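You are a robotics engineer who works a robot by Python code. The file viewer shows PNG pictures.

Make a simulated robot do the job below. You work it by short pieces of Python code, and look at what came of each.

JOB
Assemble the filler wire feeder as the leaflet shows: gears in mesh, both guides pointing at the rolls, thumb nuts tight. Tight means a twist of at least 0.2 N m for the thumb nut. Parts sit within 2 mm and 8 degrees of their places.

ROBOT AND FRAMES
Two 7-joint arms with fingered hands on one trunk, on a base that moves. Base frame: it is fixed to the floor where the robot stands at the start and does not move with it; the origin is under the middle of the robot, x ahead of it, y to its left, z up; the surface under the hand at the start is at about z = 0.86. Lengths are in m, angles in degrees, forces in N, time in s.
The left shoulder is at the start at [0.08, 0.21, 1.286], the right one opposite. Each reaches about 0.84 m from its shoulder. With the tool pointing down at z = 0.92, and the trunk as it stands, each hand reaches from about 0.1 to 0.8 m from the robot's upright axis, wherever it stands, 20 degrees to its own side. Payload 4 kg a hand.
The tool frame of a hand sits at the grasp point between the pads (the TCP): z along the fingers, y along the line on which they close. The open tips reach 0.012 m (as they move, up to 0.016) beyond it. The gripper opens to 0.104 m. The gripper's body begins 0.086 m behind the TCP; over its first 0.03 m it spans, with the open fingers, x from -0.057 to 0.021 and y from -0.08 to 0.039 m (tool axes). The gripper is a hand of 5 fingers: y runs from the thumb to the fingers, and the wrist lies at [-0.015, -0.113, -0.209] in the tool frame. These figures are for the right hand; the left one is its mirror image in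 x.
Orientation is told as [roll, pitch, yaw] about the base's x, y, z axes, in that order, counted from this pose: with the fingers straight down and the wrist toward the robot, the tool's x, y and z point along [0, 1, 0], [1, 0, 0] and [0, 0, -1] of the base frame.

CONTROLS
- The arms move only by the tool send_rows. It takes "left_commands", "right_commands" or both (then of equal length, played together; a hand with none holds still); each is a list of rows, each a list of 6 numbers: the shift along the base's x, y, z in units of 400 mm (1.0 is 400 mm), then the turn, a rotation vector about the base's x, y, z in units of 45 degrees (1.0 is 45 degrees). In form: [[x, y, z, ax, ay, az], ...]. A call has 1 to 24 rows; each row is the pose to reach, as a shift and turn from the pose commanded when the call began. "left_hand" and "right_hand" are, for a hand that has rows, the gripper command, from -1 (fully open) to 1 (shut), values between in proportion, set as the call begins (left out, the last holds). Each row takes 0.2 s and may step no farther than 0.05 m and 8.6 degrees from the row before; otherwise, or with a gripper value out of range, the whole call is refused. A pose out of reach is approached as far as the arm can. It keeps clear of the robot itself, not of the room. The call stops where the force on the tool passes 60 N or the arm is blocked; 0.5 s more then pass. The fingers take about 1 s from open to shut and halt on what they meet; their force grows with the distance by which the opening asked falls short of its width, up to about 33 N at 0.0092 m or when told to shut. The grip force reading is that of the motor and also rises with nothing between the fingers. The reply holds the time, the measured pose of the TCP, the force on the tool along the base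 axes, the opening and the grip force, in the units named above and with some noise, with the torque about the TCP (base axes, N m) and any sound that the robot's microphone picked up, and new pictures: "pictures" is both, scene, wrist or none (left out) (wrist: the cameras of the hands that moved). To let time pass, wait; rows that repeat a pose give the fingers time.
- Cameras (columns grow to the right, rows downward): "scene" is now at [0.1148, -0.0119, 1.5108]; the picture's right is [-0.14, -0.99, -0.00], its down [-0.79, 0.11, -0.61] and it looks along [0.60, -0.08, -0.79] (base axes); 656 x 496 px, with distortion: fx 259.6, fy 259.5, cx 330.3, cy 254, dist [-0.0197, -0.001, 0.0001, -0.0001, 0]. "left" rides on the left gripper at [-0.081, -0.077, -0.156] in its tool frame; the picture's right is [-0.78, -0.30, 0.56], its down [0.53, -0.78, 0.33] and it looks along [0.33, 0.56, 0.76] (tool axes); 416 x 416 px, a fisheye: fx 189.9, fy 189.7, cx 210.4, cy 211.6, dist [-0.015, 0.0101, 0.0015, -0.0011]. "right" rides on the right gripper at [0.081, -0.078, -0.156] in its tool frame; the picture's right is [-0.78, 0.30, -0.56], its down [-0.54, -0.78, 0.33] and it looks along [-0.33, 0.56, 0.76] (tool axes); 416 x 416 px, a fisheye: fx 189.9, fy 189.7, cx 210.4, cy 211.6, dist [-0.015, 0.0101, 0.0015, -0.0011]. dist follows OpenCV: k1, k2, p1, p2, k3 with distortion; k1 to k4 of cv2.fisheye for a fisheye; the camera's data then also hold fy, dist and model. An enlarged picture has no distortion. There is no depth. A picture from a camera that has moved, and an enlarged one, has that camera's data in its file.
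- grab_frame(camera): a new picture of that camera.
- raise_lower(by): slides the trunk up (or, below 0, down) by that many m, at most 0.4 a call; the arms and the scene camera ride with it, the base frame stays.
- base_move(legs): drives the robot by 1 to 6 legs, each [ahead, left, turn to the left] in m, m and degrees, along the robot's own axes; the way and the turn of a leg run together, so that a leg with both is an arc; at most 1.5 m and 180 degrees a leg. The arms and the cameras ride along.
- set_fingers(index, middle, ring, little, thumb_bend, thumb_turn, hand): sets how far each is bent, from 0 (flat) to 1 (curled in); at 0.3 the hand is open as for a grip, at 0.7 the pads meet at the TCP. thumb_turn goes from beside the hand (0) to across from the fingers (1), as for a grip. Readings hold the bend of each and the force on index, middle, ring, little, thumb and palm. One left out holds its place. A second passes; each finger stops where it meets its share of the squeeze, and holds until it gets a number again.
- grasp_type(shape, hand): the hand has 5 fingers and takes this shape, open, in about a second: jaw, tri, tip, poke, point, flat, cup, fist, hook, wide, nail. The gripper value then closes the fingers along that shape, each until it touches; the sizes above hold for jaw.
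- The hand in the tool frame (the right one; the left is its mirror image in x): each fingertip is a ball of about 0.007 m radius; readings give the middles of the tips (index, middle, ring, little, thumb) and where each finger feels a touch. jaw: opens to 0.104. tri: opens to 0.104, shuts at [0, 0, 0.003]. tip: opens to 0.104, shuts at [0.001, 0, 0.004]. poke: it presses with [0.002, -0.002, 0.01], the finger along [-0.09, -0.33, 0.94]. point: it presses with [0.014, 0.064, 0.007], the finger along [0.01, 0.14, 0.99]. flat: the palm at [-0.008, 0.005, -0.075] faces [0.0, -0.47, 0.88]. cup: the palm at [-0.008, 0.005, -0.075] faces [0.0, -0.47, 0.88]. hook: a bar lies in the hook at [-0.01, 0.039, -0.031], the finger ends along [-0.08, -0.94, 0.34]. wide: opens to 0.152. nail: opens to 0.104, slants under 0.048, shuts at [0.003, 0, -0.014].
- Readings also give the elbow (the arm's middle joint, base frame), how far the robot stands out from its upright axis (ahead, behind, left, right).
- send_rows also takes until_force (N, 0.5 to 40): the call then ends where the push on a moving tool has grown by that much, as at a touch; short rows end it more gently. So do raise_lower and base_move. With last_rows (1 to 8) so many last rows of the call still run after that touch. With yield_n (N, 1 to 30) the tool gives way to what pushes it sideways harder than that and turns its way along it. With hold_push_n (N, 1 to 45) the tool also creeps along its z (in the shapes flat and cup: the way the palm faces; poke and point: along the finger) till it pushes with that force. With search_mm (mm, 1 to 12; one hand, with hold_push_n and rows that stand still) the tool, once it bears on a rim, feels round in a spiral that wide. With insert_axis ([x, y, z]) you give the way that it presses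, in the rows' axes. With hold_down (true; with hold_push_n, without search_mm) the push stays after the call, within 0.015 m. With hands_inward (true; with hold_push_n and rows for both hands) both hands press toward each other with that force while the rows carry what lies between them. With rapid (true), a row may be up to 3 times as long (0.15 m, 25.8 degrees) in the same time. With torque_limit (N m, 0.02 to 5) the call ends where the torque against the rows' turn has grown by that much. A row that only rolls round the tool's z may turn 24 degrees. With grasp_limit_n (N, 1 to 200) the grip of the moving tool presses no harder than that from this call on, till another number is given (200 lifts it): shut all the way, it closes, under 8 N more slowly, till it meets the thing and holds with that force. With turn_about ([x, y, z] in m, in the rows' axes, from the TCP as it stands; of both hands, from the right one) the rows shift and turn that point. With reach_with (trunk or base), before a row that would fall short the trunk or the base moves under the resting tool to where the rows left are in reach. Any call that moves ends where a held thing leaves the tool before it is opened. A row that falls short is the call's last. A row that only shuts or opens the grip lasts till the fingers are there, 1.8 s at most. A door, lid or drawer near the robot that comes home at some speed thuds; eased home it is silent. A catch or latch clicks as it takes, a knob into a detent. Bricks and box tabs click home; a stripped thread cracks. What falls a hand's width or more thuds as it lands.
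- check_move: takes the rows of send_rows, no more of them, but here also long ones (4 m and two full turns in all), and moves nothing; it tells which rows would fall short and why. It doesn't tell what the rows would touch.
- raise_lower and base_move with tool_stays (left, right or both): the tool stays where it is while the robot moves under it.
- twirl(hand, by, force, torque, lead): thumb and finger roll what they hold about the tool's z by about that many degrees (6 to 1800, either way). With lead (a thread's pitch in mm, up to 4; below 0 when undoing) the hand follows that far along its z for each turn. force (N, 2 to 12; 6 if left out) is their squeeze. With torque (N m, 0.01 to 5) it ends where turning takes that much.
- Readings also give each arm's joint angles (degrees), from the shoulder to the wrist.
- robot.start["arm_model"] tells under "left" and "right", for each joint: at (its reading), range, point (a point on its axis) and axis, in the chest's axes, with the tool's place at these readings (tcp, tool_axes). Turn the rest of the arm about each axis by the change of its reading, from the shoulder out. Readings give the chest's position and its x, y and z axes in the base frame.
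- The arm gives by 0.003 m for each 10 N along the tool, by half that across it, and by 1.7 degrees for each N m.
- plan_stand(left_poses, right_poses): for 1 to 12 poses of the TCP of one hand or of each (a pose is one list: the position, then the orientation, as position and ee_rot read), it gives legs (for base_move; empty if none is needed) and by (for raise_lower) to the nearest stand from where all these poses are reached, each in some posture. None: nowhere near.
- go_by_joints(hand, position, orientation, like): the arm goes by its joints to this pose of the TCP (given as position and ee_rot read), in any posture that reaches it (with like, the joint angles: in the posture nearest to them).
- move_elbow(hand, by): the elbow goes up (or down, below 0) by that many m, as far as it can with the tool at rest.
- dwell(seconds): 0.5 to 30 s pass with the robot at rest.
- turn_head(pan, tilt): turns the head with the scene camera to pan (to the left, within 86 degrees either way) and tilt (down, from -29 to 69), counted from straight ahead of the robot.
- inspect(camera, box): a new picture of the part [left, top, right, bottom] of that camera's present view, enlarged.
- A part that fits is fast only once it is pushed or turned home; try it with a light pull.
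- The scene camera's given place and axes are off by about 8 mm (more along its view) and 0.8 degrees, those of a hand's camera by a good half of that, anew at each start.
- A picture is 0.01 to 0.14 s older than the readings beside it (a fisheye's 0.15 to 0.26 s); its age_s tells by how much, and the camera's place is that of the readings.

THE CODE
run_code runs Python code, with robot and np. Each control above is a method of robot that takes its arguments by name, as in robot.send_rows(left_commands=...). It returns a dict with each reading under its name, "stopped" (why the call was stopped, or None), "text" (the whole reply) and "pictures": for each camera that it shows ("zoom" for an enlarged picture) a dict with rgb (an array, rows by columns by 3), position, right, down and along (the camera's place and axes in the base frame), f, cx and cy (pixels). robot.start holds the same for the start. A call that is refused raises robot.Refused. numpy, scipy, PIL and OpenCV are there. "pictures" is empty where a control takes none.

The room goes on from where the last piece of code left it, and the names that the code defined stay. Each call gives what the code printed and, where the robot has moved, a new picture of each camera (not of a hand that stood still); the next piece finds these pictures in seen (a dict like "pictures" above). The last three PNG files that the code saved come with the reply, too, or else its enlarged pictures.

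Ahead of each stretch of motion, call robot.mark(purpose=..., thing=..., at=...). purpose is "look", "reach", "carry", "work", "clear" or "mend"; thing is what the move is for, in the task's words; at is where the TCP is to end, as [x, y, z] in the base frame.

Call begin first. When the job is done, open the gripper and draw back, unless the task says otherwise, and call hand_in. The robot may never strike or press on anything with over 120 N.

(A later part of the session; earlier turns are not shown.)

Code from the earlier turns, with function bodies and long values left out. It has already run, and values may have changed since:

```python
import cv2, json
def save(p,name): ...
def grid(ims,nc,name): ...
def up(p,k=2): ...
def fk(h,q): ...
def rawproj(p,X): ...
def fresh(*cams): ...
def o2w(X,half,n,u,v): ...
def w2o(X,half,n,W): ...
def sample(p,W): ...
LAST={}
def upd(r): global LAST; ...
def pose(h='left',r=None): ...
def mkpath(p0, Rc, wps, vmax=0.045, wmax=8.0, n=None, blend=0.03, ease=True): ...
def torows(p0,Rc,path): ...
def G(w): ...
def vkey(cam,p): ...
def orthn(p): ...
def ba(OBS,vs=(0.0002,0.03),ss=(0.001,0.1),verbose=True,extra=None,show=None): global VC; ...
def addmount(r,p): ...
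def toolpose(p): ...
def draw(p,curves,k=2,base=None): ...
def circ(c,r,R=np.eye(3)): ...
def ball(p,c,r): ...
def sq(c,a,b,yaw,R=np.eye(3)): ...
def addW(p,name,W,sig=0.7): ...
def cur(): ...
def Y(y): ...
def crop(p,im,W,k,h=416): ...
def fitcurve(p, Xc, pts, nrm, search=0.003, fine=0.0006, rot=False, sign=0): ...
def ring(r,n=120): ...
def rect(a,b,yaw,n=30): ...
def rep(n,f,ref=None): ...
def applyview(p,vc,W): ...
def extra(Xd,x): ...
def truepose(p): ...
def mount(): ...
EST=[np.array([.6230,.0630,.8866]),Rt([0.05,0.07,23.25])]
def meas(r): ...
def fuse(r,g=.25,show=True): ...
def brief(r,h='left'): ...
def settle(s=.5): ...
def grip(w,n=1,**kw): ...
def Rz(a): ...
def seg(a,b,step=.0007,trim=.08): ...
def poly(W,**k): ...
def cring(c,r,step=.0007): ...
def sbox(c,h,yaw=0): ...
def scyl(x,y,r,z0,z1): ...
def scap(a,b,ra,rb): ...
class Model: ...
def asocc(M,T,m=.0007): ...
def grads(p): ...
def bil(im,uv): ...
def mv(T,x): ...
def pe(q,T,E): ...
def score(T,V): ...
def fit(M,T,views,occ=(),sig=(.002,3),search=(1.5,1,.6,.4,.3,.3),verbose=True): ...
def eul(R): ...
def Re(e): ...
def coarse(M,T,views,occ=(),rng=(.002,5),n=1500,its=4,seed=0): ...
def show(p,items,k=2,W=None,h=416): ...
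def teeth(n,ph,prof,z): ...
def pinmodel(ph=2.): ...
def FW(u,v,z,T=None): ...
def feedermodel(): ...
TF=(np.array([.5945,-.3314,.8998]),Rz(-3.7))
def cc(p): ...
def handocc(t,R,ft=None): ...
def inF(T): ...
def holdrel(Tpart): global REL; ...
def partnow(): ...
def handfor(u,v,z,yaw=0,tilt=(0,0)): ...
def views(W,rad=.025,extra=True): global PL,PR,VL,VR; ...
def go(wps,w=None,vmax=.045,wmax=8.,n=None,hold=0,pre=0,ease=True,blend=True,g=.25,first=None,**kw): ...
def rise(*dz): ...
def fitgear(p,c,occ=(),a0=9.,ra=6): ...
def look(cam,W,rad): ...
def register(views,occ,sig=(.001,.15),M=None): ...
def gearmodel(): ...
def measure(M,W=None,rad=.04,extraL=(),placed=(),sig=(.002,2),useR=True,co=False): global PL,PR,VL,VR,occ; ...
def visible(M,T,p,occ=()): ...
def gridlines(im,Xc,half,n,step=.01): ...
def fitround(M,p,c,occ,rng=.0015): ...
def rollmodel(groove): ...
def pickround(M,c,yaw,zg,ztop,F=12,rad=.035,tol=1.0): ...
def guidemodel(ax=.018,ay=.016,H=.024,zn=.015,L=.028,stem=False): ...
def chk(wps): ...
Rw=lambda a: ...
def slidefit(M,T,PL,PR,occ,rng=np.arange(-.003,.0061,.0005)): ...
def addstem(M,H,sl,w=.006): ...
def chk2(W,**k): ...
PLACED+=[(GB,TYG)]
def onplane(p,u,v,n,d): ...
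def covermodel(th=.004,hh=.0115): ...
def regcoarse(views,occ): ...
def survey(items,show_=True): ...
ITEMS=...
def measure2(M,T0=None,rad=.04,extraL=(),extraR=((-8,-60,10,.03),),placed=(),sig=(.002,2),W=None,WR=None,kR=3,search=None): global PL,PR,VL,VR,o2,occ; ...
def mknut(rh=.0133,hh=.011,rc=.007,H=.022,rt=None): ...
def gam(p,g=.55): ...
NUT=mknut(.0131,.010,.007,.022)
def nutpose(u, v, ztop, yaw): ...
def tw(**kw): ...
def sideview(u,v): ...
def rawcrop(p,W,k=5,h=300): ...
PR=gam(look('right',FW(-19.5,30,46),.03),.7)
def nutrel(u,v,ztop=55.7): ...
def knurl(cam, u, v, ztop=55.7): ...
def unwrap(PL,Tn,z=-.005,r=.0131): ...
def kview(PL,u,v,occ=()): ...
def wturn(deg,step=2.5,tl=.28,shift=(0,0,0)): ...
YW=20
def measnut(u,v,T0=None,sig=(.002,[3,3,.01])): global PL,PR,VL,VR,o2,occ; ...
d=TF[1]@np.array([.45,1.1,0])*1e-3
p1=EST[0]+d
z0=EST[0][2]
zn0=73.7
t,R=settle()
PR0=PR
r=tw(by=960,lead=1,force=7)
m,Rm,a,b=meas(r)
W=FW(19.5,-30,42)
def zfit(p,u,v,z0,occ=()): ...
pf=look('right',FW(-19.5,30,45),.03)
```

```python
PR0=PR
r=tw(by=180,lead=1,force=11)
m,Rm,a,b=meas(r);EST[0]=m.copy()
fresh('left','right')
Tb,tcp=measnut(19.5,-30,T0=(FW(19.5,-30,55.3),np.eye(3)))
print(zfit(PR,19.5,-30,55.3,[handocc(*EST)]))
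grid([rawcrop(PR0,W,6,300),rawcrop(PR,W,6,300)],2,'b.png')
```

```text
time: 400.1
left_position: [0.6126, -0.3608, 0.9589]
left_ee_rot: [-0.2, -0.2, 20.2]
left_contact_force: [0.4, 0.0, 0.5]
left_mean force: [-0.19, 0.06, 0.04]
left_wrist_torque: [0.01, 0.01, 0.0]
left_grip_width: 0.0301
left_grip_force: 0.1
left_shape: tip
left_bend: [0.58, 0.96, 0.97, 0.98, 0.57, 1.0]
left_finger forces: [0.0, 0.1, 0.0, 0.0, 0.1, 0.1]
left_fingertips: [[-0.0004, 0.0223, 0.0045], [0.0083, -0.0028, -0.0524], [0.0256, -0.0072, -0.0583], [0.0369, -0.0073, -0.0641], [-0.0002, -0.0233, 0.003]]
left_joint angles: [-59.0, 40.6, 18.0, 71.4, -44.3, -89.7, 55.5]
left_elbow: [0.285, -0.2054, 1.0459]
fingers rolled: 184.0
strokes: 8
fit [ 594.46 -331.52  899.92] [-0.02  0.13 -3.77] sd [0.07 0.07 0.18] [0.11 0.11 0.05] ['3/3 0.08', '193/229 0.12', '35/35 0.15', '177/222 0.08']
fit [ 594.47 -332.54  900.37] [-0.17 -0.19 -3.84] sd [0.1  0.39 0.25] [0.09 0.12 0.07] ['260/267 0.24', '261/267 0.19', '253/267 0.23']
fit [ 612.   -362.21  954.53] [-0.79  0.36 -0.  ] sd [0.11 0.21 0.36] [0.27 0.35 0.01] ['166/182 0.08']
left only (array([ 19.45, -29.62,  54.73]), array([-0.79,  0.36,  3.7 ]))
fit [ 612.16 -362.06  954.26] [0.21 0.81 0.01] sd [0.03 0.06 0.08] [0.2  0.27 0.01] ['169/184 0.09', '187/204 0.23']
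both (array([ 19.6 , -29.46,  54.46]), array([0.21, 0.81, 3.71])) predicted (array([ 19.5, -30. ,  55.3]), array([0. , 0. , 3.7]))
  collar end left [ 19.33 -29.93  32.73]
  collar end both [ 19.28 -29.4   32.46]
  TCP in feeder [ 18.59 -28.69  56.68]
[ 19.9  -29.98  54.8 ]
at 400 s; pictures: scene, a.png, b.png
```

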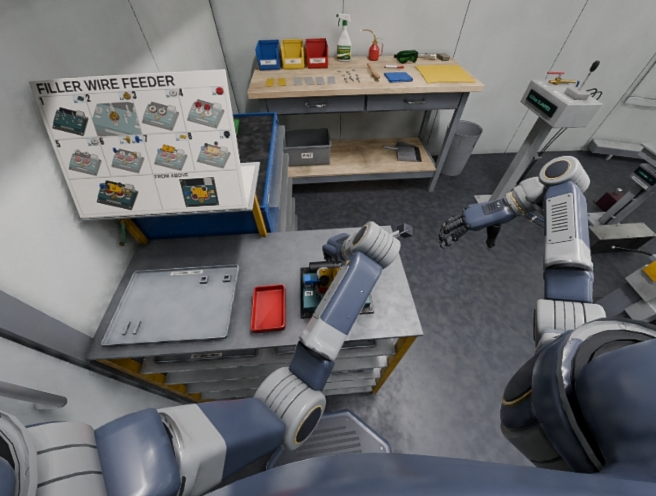

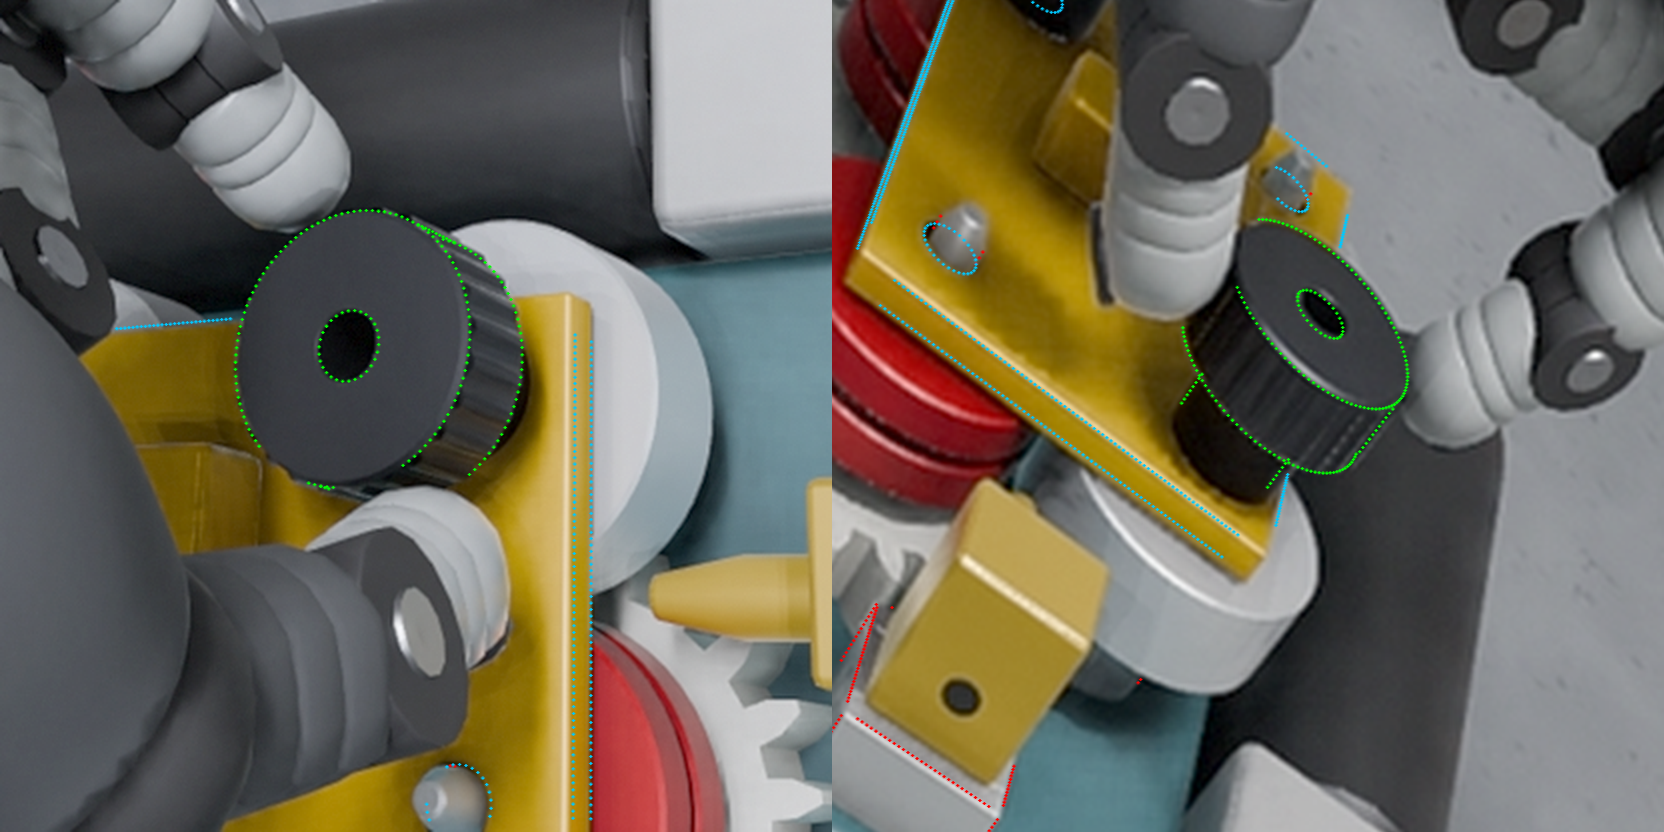

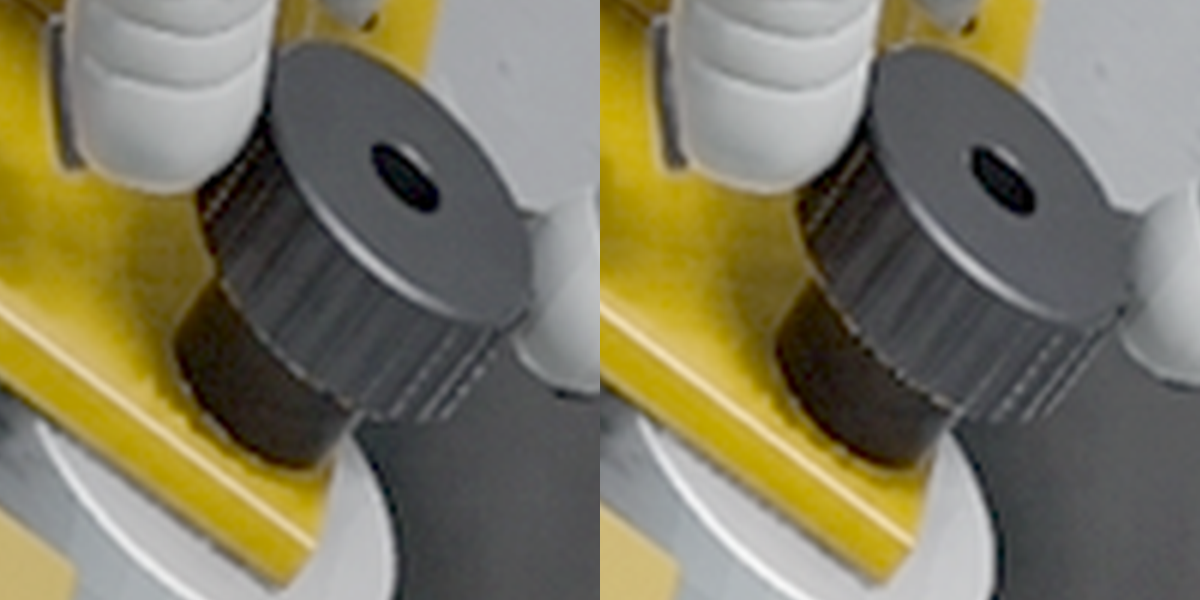

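```python
d=FW(19.5,-29.9,53.8)-tcp;print(d*1e3)
robot.mark(purpose='reach',thing='thumb nut',at=(EST[0]+d).round(4).tolist())
r=go([(EST[0]+d,Y(YW))],n=2,until_force=3)
t,R=settle();fresh('left')
Tb,tcp=measnut(19.5,-30,T0=(FW(19.5,-30,55),np.eye(3)))
K0=gam(look('left',FW(19.5,-30,50),.025),.6);K0['fix']=(np.eye(3),np.zeros(3))
```

```text
[ 0.82821148 -1.26896484 -2.88447163]
t 400.8 stop None pos [0.6135, -0.3634, 0.9526] rot [-0.2, -0.2, 20.2] F [-1.0, 0.2, 0.0] T [0.03, -0.02, -0.03] w 0.0308 ff [0.0, 0.0, 0.1] q [-59, 41, 18, 71, -44, -89, 56] cz 1.2866
   est [ 613.65 -362.93  955.48] [ 0.  0. 20.] cam-est [-1.5  0.6 -2.1] read-est [-0.1 -0.5 -2.9] rot [-0.11 -0.26  0.27]
   F mean [0.21, -0.04, -0.05] T [-0.01, 0.01, -0.02]
   est [ 613.44 -362.92  954.85] [-0.05 -0.05 20.07] cam-est [-1.5  0.5 -1.5] read-est [-0.  -0.5 -2.3] rot [-0.08 -0.2   0.2 ]
fit [ 594.45 -331.52  899.99] [-0.05  0.09 -3.76] sd [0.07 0.07 0.18] [0.11 0.11 0.05] ['202/227 0.13', '32/32 0.14', '182/223 0.08']
fit [ 594.45 -331.23  899.68] [-0.06  0.09 -3.71] sd [0.1  0.38 0.25] [0.09 0.12 0.06] ['260/265 0.24', '260/265 0.23', '259/265 0.22']
fit [ 612.23 -361.91  954.1 ] [-0.58  0.3  -0.  ] sd [0.11 0.22 0.36] [0.26 0.31 0.01] ['165/178 0.06']
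left only (array([ 19.66, -29.3 ,  54.3 ]), array([-0.58,  0.3 ,  3.7 ]))
fit [ 611.83 -362.67  955.44] [-0.13  0.54  0.  ] sd [0.04 0.06 0.07] [0.17 0.24 0.01] ['177/195 0.09', '189/200 0.18']
both (array([ 19.31, -30.09,  55.64]), array([-0.13,  0.54,  3.7 ])) predicted (array([ 19.5, -30. ,  55. ]), array([0. , 0. , 3.7]))
  collar end left [ 19.56 -29.53  32.3 ]
  collar end both [ 19.11 -30.15  33.64]
  TCP in feeder [ 19.55 -29.58  53.31]
at 401 s; pictures: scene, left, a.png
```

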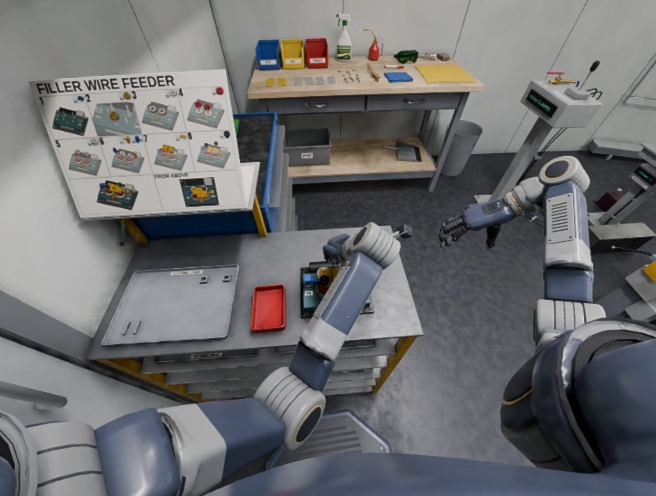

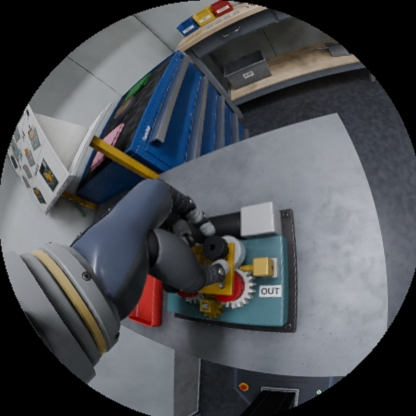

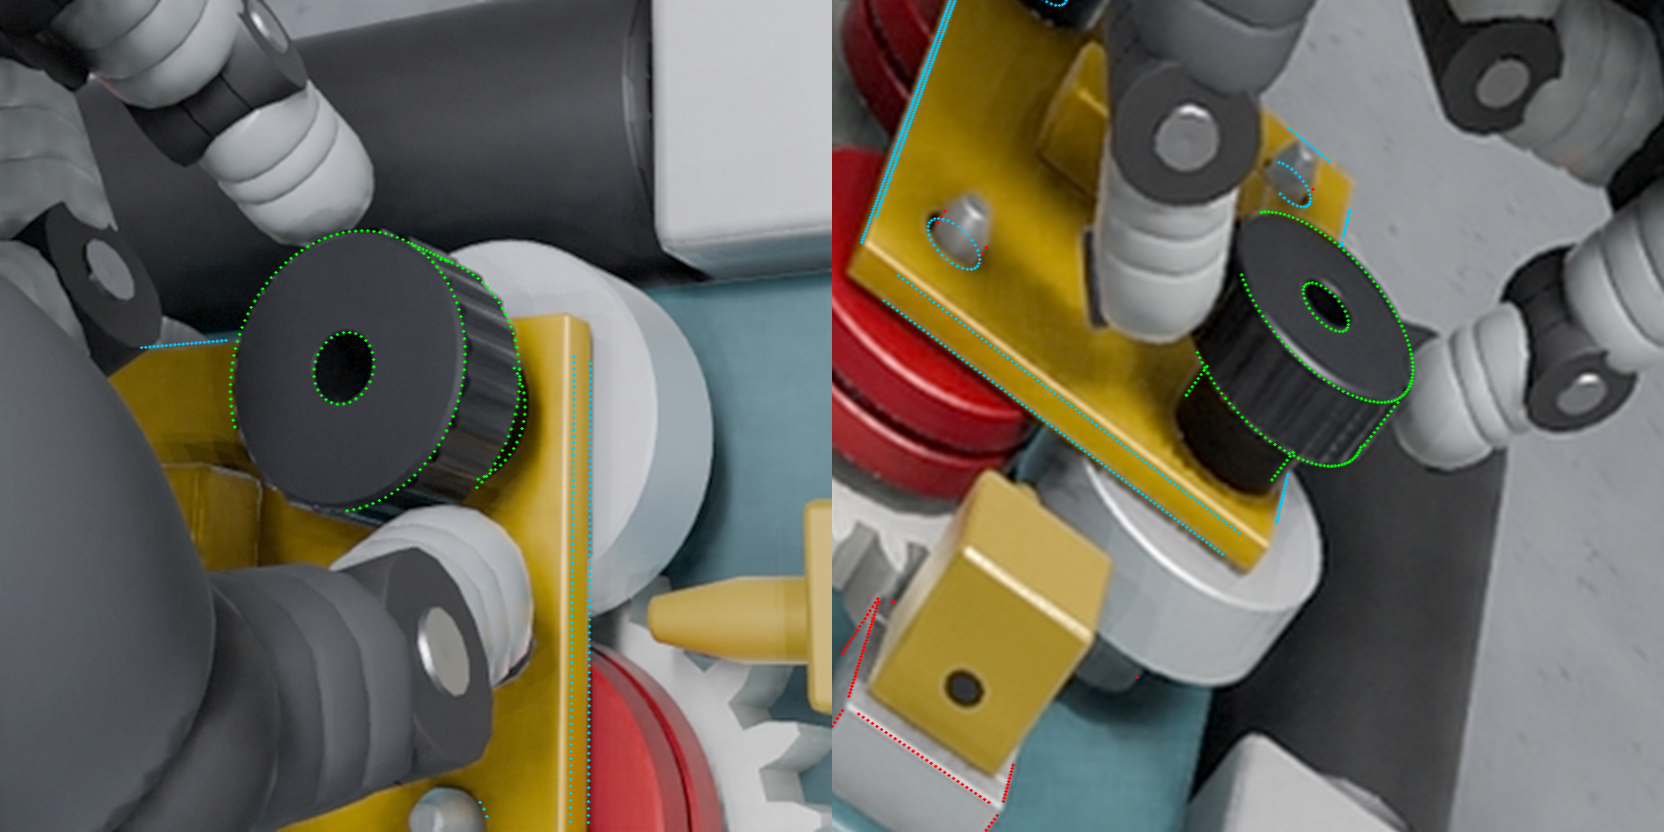

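```python
robot.mark(purpose='work',thing='thumb nut',at=EST[0].round(4).tolist())
r=upd(robot.send_rows(left_commands=[[0]*6]*2,left_hand=1,grasp_limit_n=200));brief(r)
print(r['left_fingertips'],r['left_finger forces'])
r=wturn(60,step=3,tl=.28)
TT=[r['left_wrist_torque'][2]]
r=upd(robot.dwell(seconds=.5));TT.append(r['left_wrist_torque'][2])
print(TT,r['left_mean force'],r['left_finger forces'],r['left_fingertips'][0],r['left_fingertips'][4])
fresh('left');K1=gam(look('left',FW(19.5,-30,50),.025),.6);K1['fix']=(np.eye(3),np.zeros(3))
j0,A,b0,_=kview(K0,19.5,-30);j1,A,b1,_=kview(K1,19.5,-30,[handocc(np.array(LAST['left_position']),pose('left',LAST)[1])]);print(b0,b1)
save(np.vstack([j0,j1,np.hstack([up(K0,1),up(K1,1),np.zeros((416,448,3),np.uint8)])]),'b.png')
```

```text
t 402.8 stop None pos [0.6113, -0.3628, 0.9549] rot [-0.1, -0.2, 20.5] F [-3.4, 1.1, -0.1] T [0.0, -0.05, 0.08] w 0.0171 ff [29.8, 0.0, 31.7] q [-59, 41, 18, 71, -44, -89, 56] cz 1.2866
   | left_mean force: [-1.1, 0.47, 0.19]
   | left_touch: [[-0.0013, 0.0121, 0.0036], -, -, -, [-0.0015, -0.0132, 0.0028]]
[[-0.0004, 0.0158, 0.0037], [0.008, -0.004, -0.0554], [0.0247, -0.0067, -0.0633], [0.0359, -0.0064, -0.0686], [-0.002, -0.0172, 0.0027]] [29.8, 0.0, 0.0, 0.1, 31.7, 0.0]
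t 408.8 stop None pos [0.6112, -0.3635, 0.9544] rot [-0.2, -0.2, -39.3] F [-3.8, 0.8, 0.8] T [-0.02, -0.03, 0.29] w 0.0175 ff [28.3, 0.0, 31.9] q [-46, 32, 17, 83, -2, -78, -11] cz 1.2866
   | left_touch: [[-0.0015, 0.0124, 0.0032], -, -, -, [0.0011, -0.0128, 0.0014]]
  T [-0.02, -0.03, 0.29] tips [-0.0004, 0.0163, 0.0037] [-0.0004, -0.0174, 0.002] touch [[-0.0015, 0.0124, 0.0032], None, None, None, [0.0011, -0.0128, 0.0014]]
["left joints allow a turn about the tool's z of: [110.0, -130.0]"]
[0.29, 0.27] [-3.5, 0.21, 0.11] [28.4, 0.0, 0.1, 0.0, 31.6, 0.0] [-0.0002, 0.0163, 0.0041] [-0.0004, -0.0174, 0.002]
fit [ 611.81 -362.68  955.28] [-0.06  0.05 -0.  ] sd [0.05 0.1  0.16] [0.09 0.09 0.01] ['220/250 0.10']
fit [ 613.88 -364.94  955.48] [-0.04  0.03 -0.  ] sd [0.12 0.04 0.18] [0.1  0.09 0.01] ['139/162 0.11']
-113.51071513124343 -173.67614708618228
at 409 s; pictures: scene, left, b.png
```

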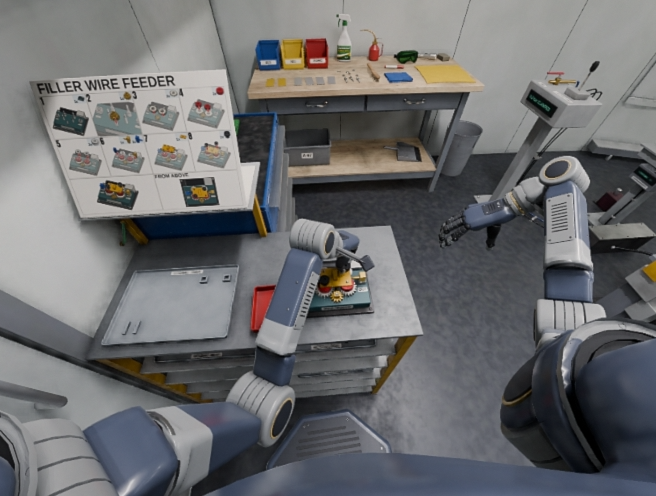

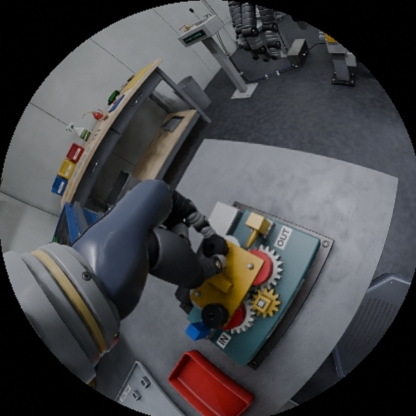

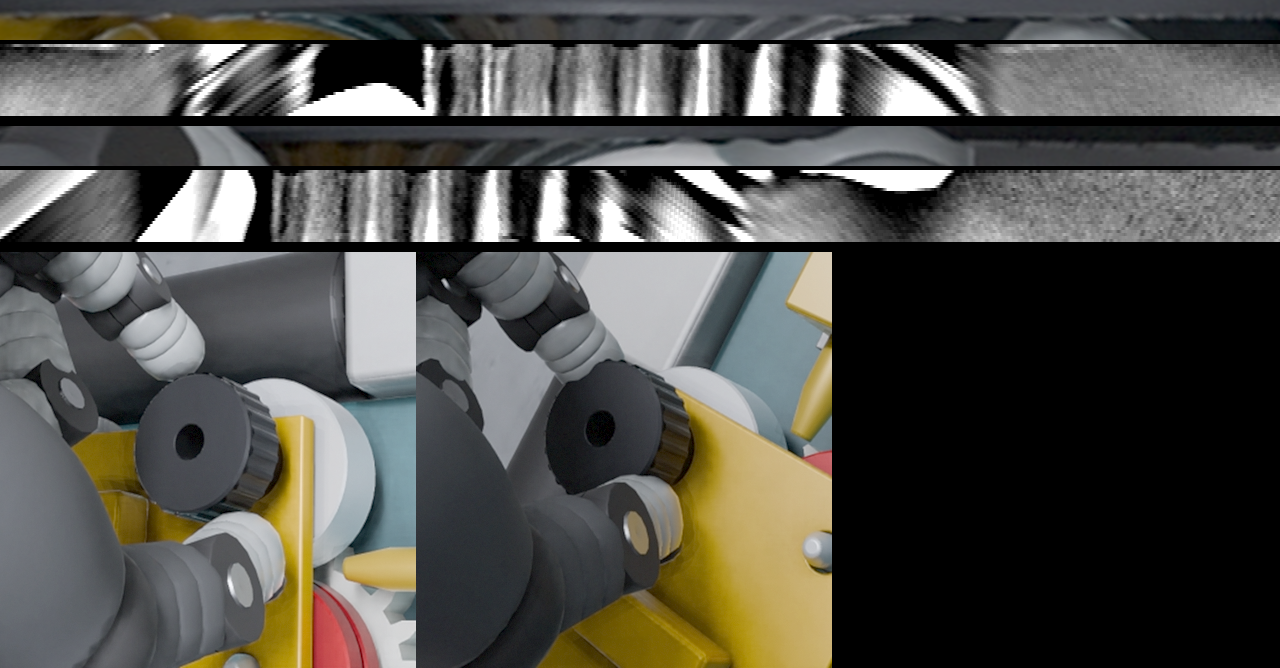

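```python
m,Rm,a,b=meas(LAST);EST[0]=m.copy();EST[1]=Y(-40)
TN2=(FW(19.5,-30,55.5),np.eye(3));PLACED.append((NUT,TN2));ITEMS['nutRR']=(NUT,TN2)
end=np.array([.52,-.07,1.05])
robot.mark(purpose='clear',thing='thumb nut',at=end.tolist())
r=go([(EST[0]+[0,0,.04],EST[1])],w=.029,pre=2,first=rise(.003,.012),vmax=.025,ease=False)
Wn=[(np.array([.58,-.28,1.04]),Y(-38)),(end,Y(-30))]
chk2(Wn,vmax=.045)
r=go(Wn,vmax=.045,left_hand=-1)
t,R=settle()
out=survey(ITEMS)
print(r['text'][-400:])
```

```text
t 411.6 stop None pos [0.6143, -0.3624, 0.9934] rot [-0.2, -0.1, -39.8] F [0.1, 0.1, -0.3] T [0.01, -0.01, 0.0] w 0.0311 ff [0.0, 0.1, 0.0] q [-46, 37, 17, 86, -3, -84, -12] cz 1.2869
   est [ 611.95 -363.78  994.57] [  0.   0. -40.] cam-est [2.4 3.  0.2] read-est [ 2.4  1.4 -1.2] rot [-0.24  0.07  0.26]
   (estimate reset)
9 every row is in reach
t 413.9 stop None pos [0.5179, -0.0697, 1.0504] rot [0.1, 0.0, -30.1] F [0.6, -0.3, -0.8] T [0.02, 0.0, 0.02] w 0.0929 ff [0.1, 0.0, 0.1] q [11, 20, 1, 127, 26, -116, -24] cz 1.2856
   est [ 520.  -70. 1050.] [  0.   0. -30.] cam-est [-1.   0.5  0.5] read-est [-2.1  0.3  0.4] rot [ 0.07 -0.07 -0.07]
   F mean [-0.33, -0.16, 0.02] T [-0.01, -0.02, -0.03]
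   est [ 519.61  -69.9  1050.11] [  0.02  -0.01 -30.02] cam-est [-0.4  0.5  0.4] read-est [-1.5  0.1  0.3] rot [-0.01 -0.    0.07]
fit [ 594.4  -331.37  899.78] [-0.03 -0.03 -3.62] sd [0.16 0.05 0.27] [0.11 0.13 0.06] ['427/444 0.20']
fit [ 594.47 -331.74  900.05] [-0.03  0.07 -3.77] sd [0.1  0.38 0.25] [0.09 0.12 0.06] ['258/269 0.24', '264/269 0.22', '264/269 0.24']
pinion [-46.32  -0.4   21.56] [ 0.26 -0.74 -0.28]
gearL [-19.23  30.29  14.  ] [-1.   -0.91 30.68]
gearR [-19.69 -30.05  14.01] [-0.6  -0.48 22.51]
redL [-19.43  29.94  27.96] [ 1.07 -0.98  3.69]
redR [-19.79 -29.86  28.12] [ 0.79 -1.13  3.69]
greyL [19.24 29.66 28.46] [0.54 0.3  3.7 ]
greyR [ 19.14 -29.71  28.47] [ 0.61 -0.96  3.69]
blue [-0.4  74.32 35.16] [  -1.18    3.91 -178.13]
yellow [ -0.29 -74.41  35.97] [ 1.97 -0.16  1.14]
cover [-0.63 -0.39 34.  ] [ 0.18 -0.61 -0.69]
nutFL [-20.05  29.5   55.26] [ 0.16 -1.14  3.7 ]
nutRR [ 18.93 -29.98  55.71] [ 0.12 -0.47  3.7 ]
109.3, -88.0]
right_elbow: [0.3192, -0.6758, 1.1106]
left joints allow a turn about the tool's z of: [200.0, -50.0]
trunk travel left (down, up): [-0.661, 0.179]
robot x, y, heading: [0.118, -0.2577, -0.1]
stands out: [0.547, 0.27, 0.304, 0.59]
chest position: [0.1203, -0.2591, 1.2856]
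chest axes: [[1.0, -0.0013, -0.0021], [0.0013, 1.0, 0.0008], [0.0021, -0.0008, 1.0]]
head pan, tilt: [-7.9, 52.3]
at 416 s; pictures: scene, left, s.png
```

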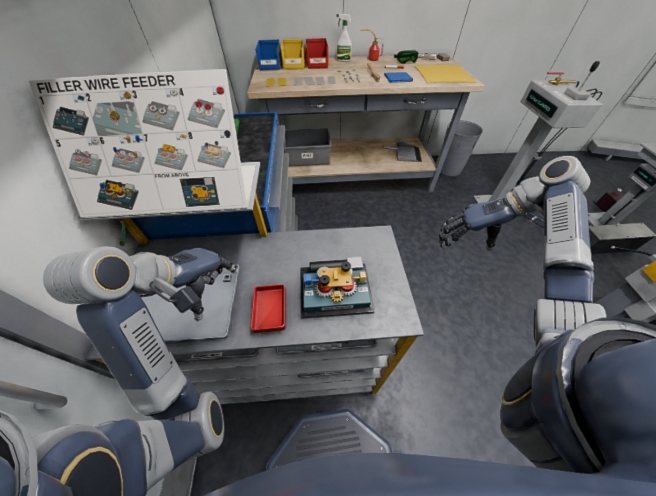

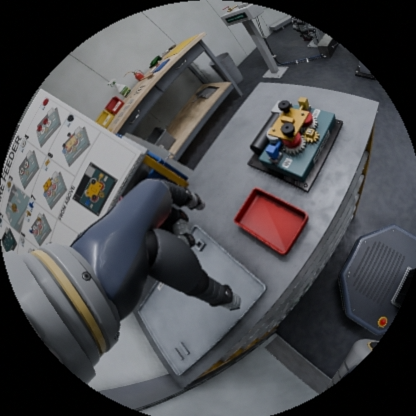

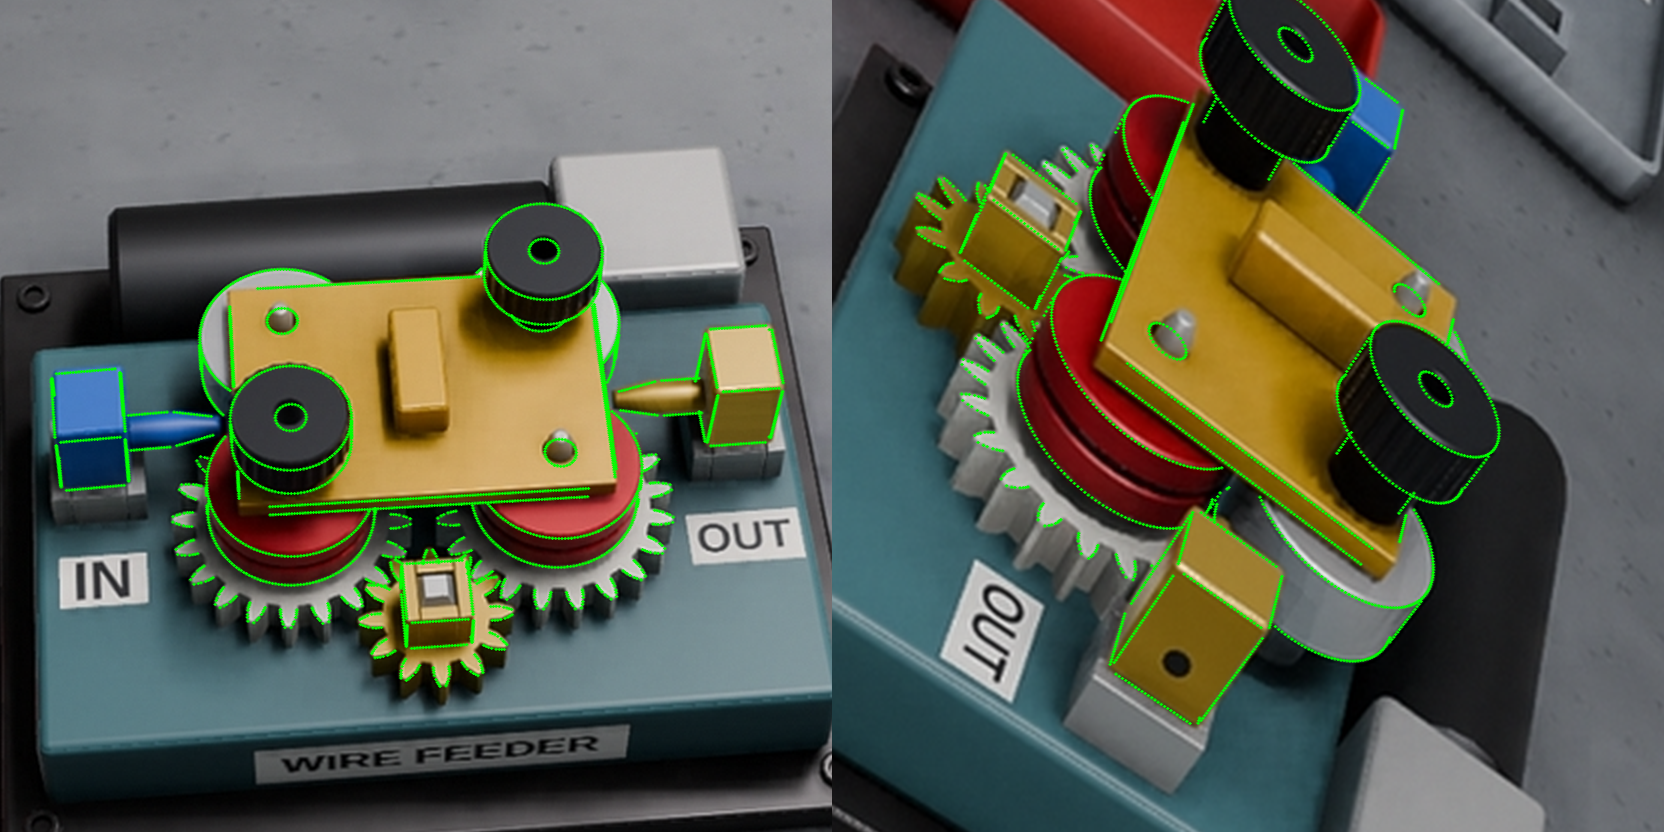

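```python
a=robot.inspect(camera='scene',box=[85,165,235,215])['pictures']['zoom']['rgb']
b=robot.inspect(camera='scene',box=[285,245,385,325])['pictures']['zoom']['rgb']
print(a.shape,b.shape)
grid([cv2.resize(a,None,fx=1.6,fy=1.6,interpolation=cv2.INTER_CUBIC),b],2,'b.png')
```

```text
(502, 656, 3) (502, 656, 3)
at 418 s; pictures: none, as the robot has not moved
```

View /workdir/runs/start0/b.png

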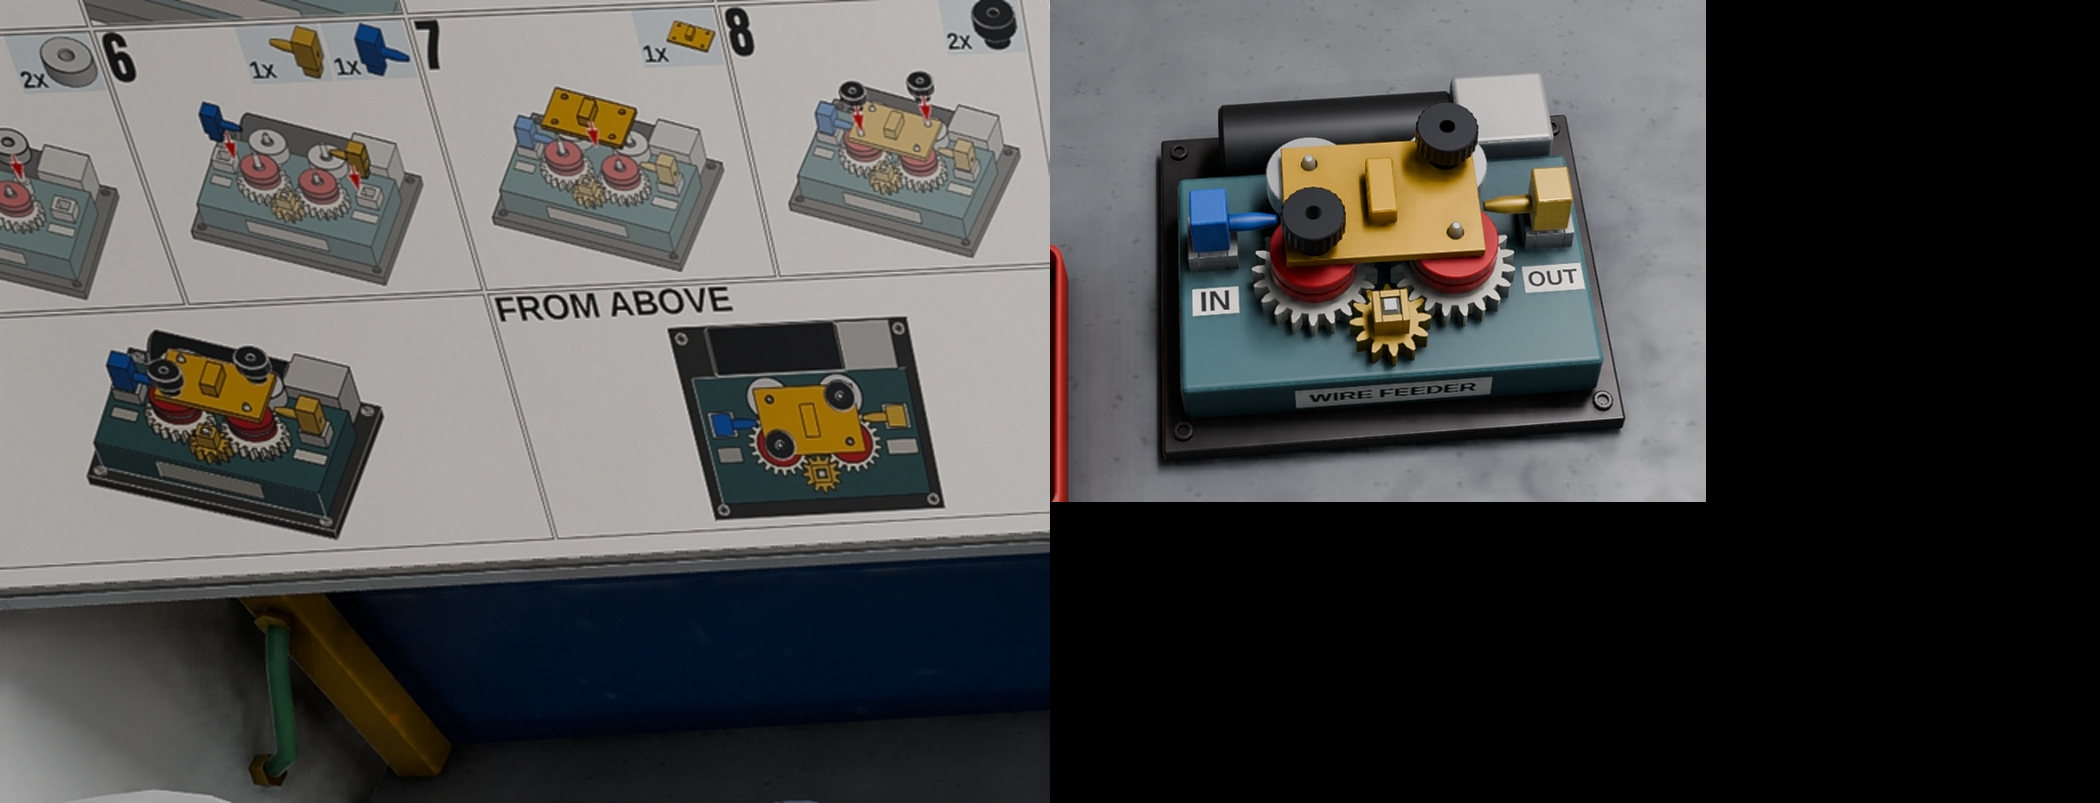

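Request:
hand_in()

```text
Handed in.
```

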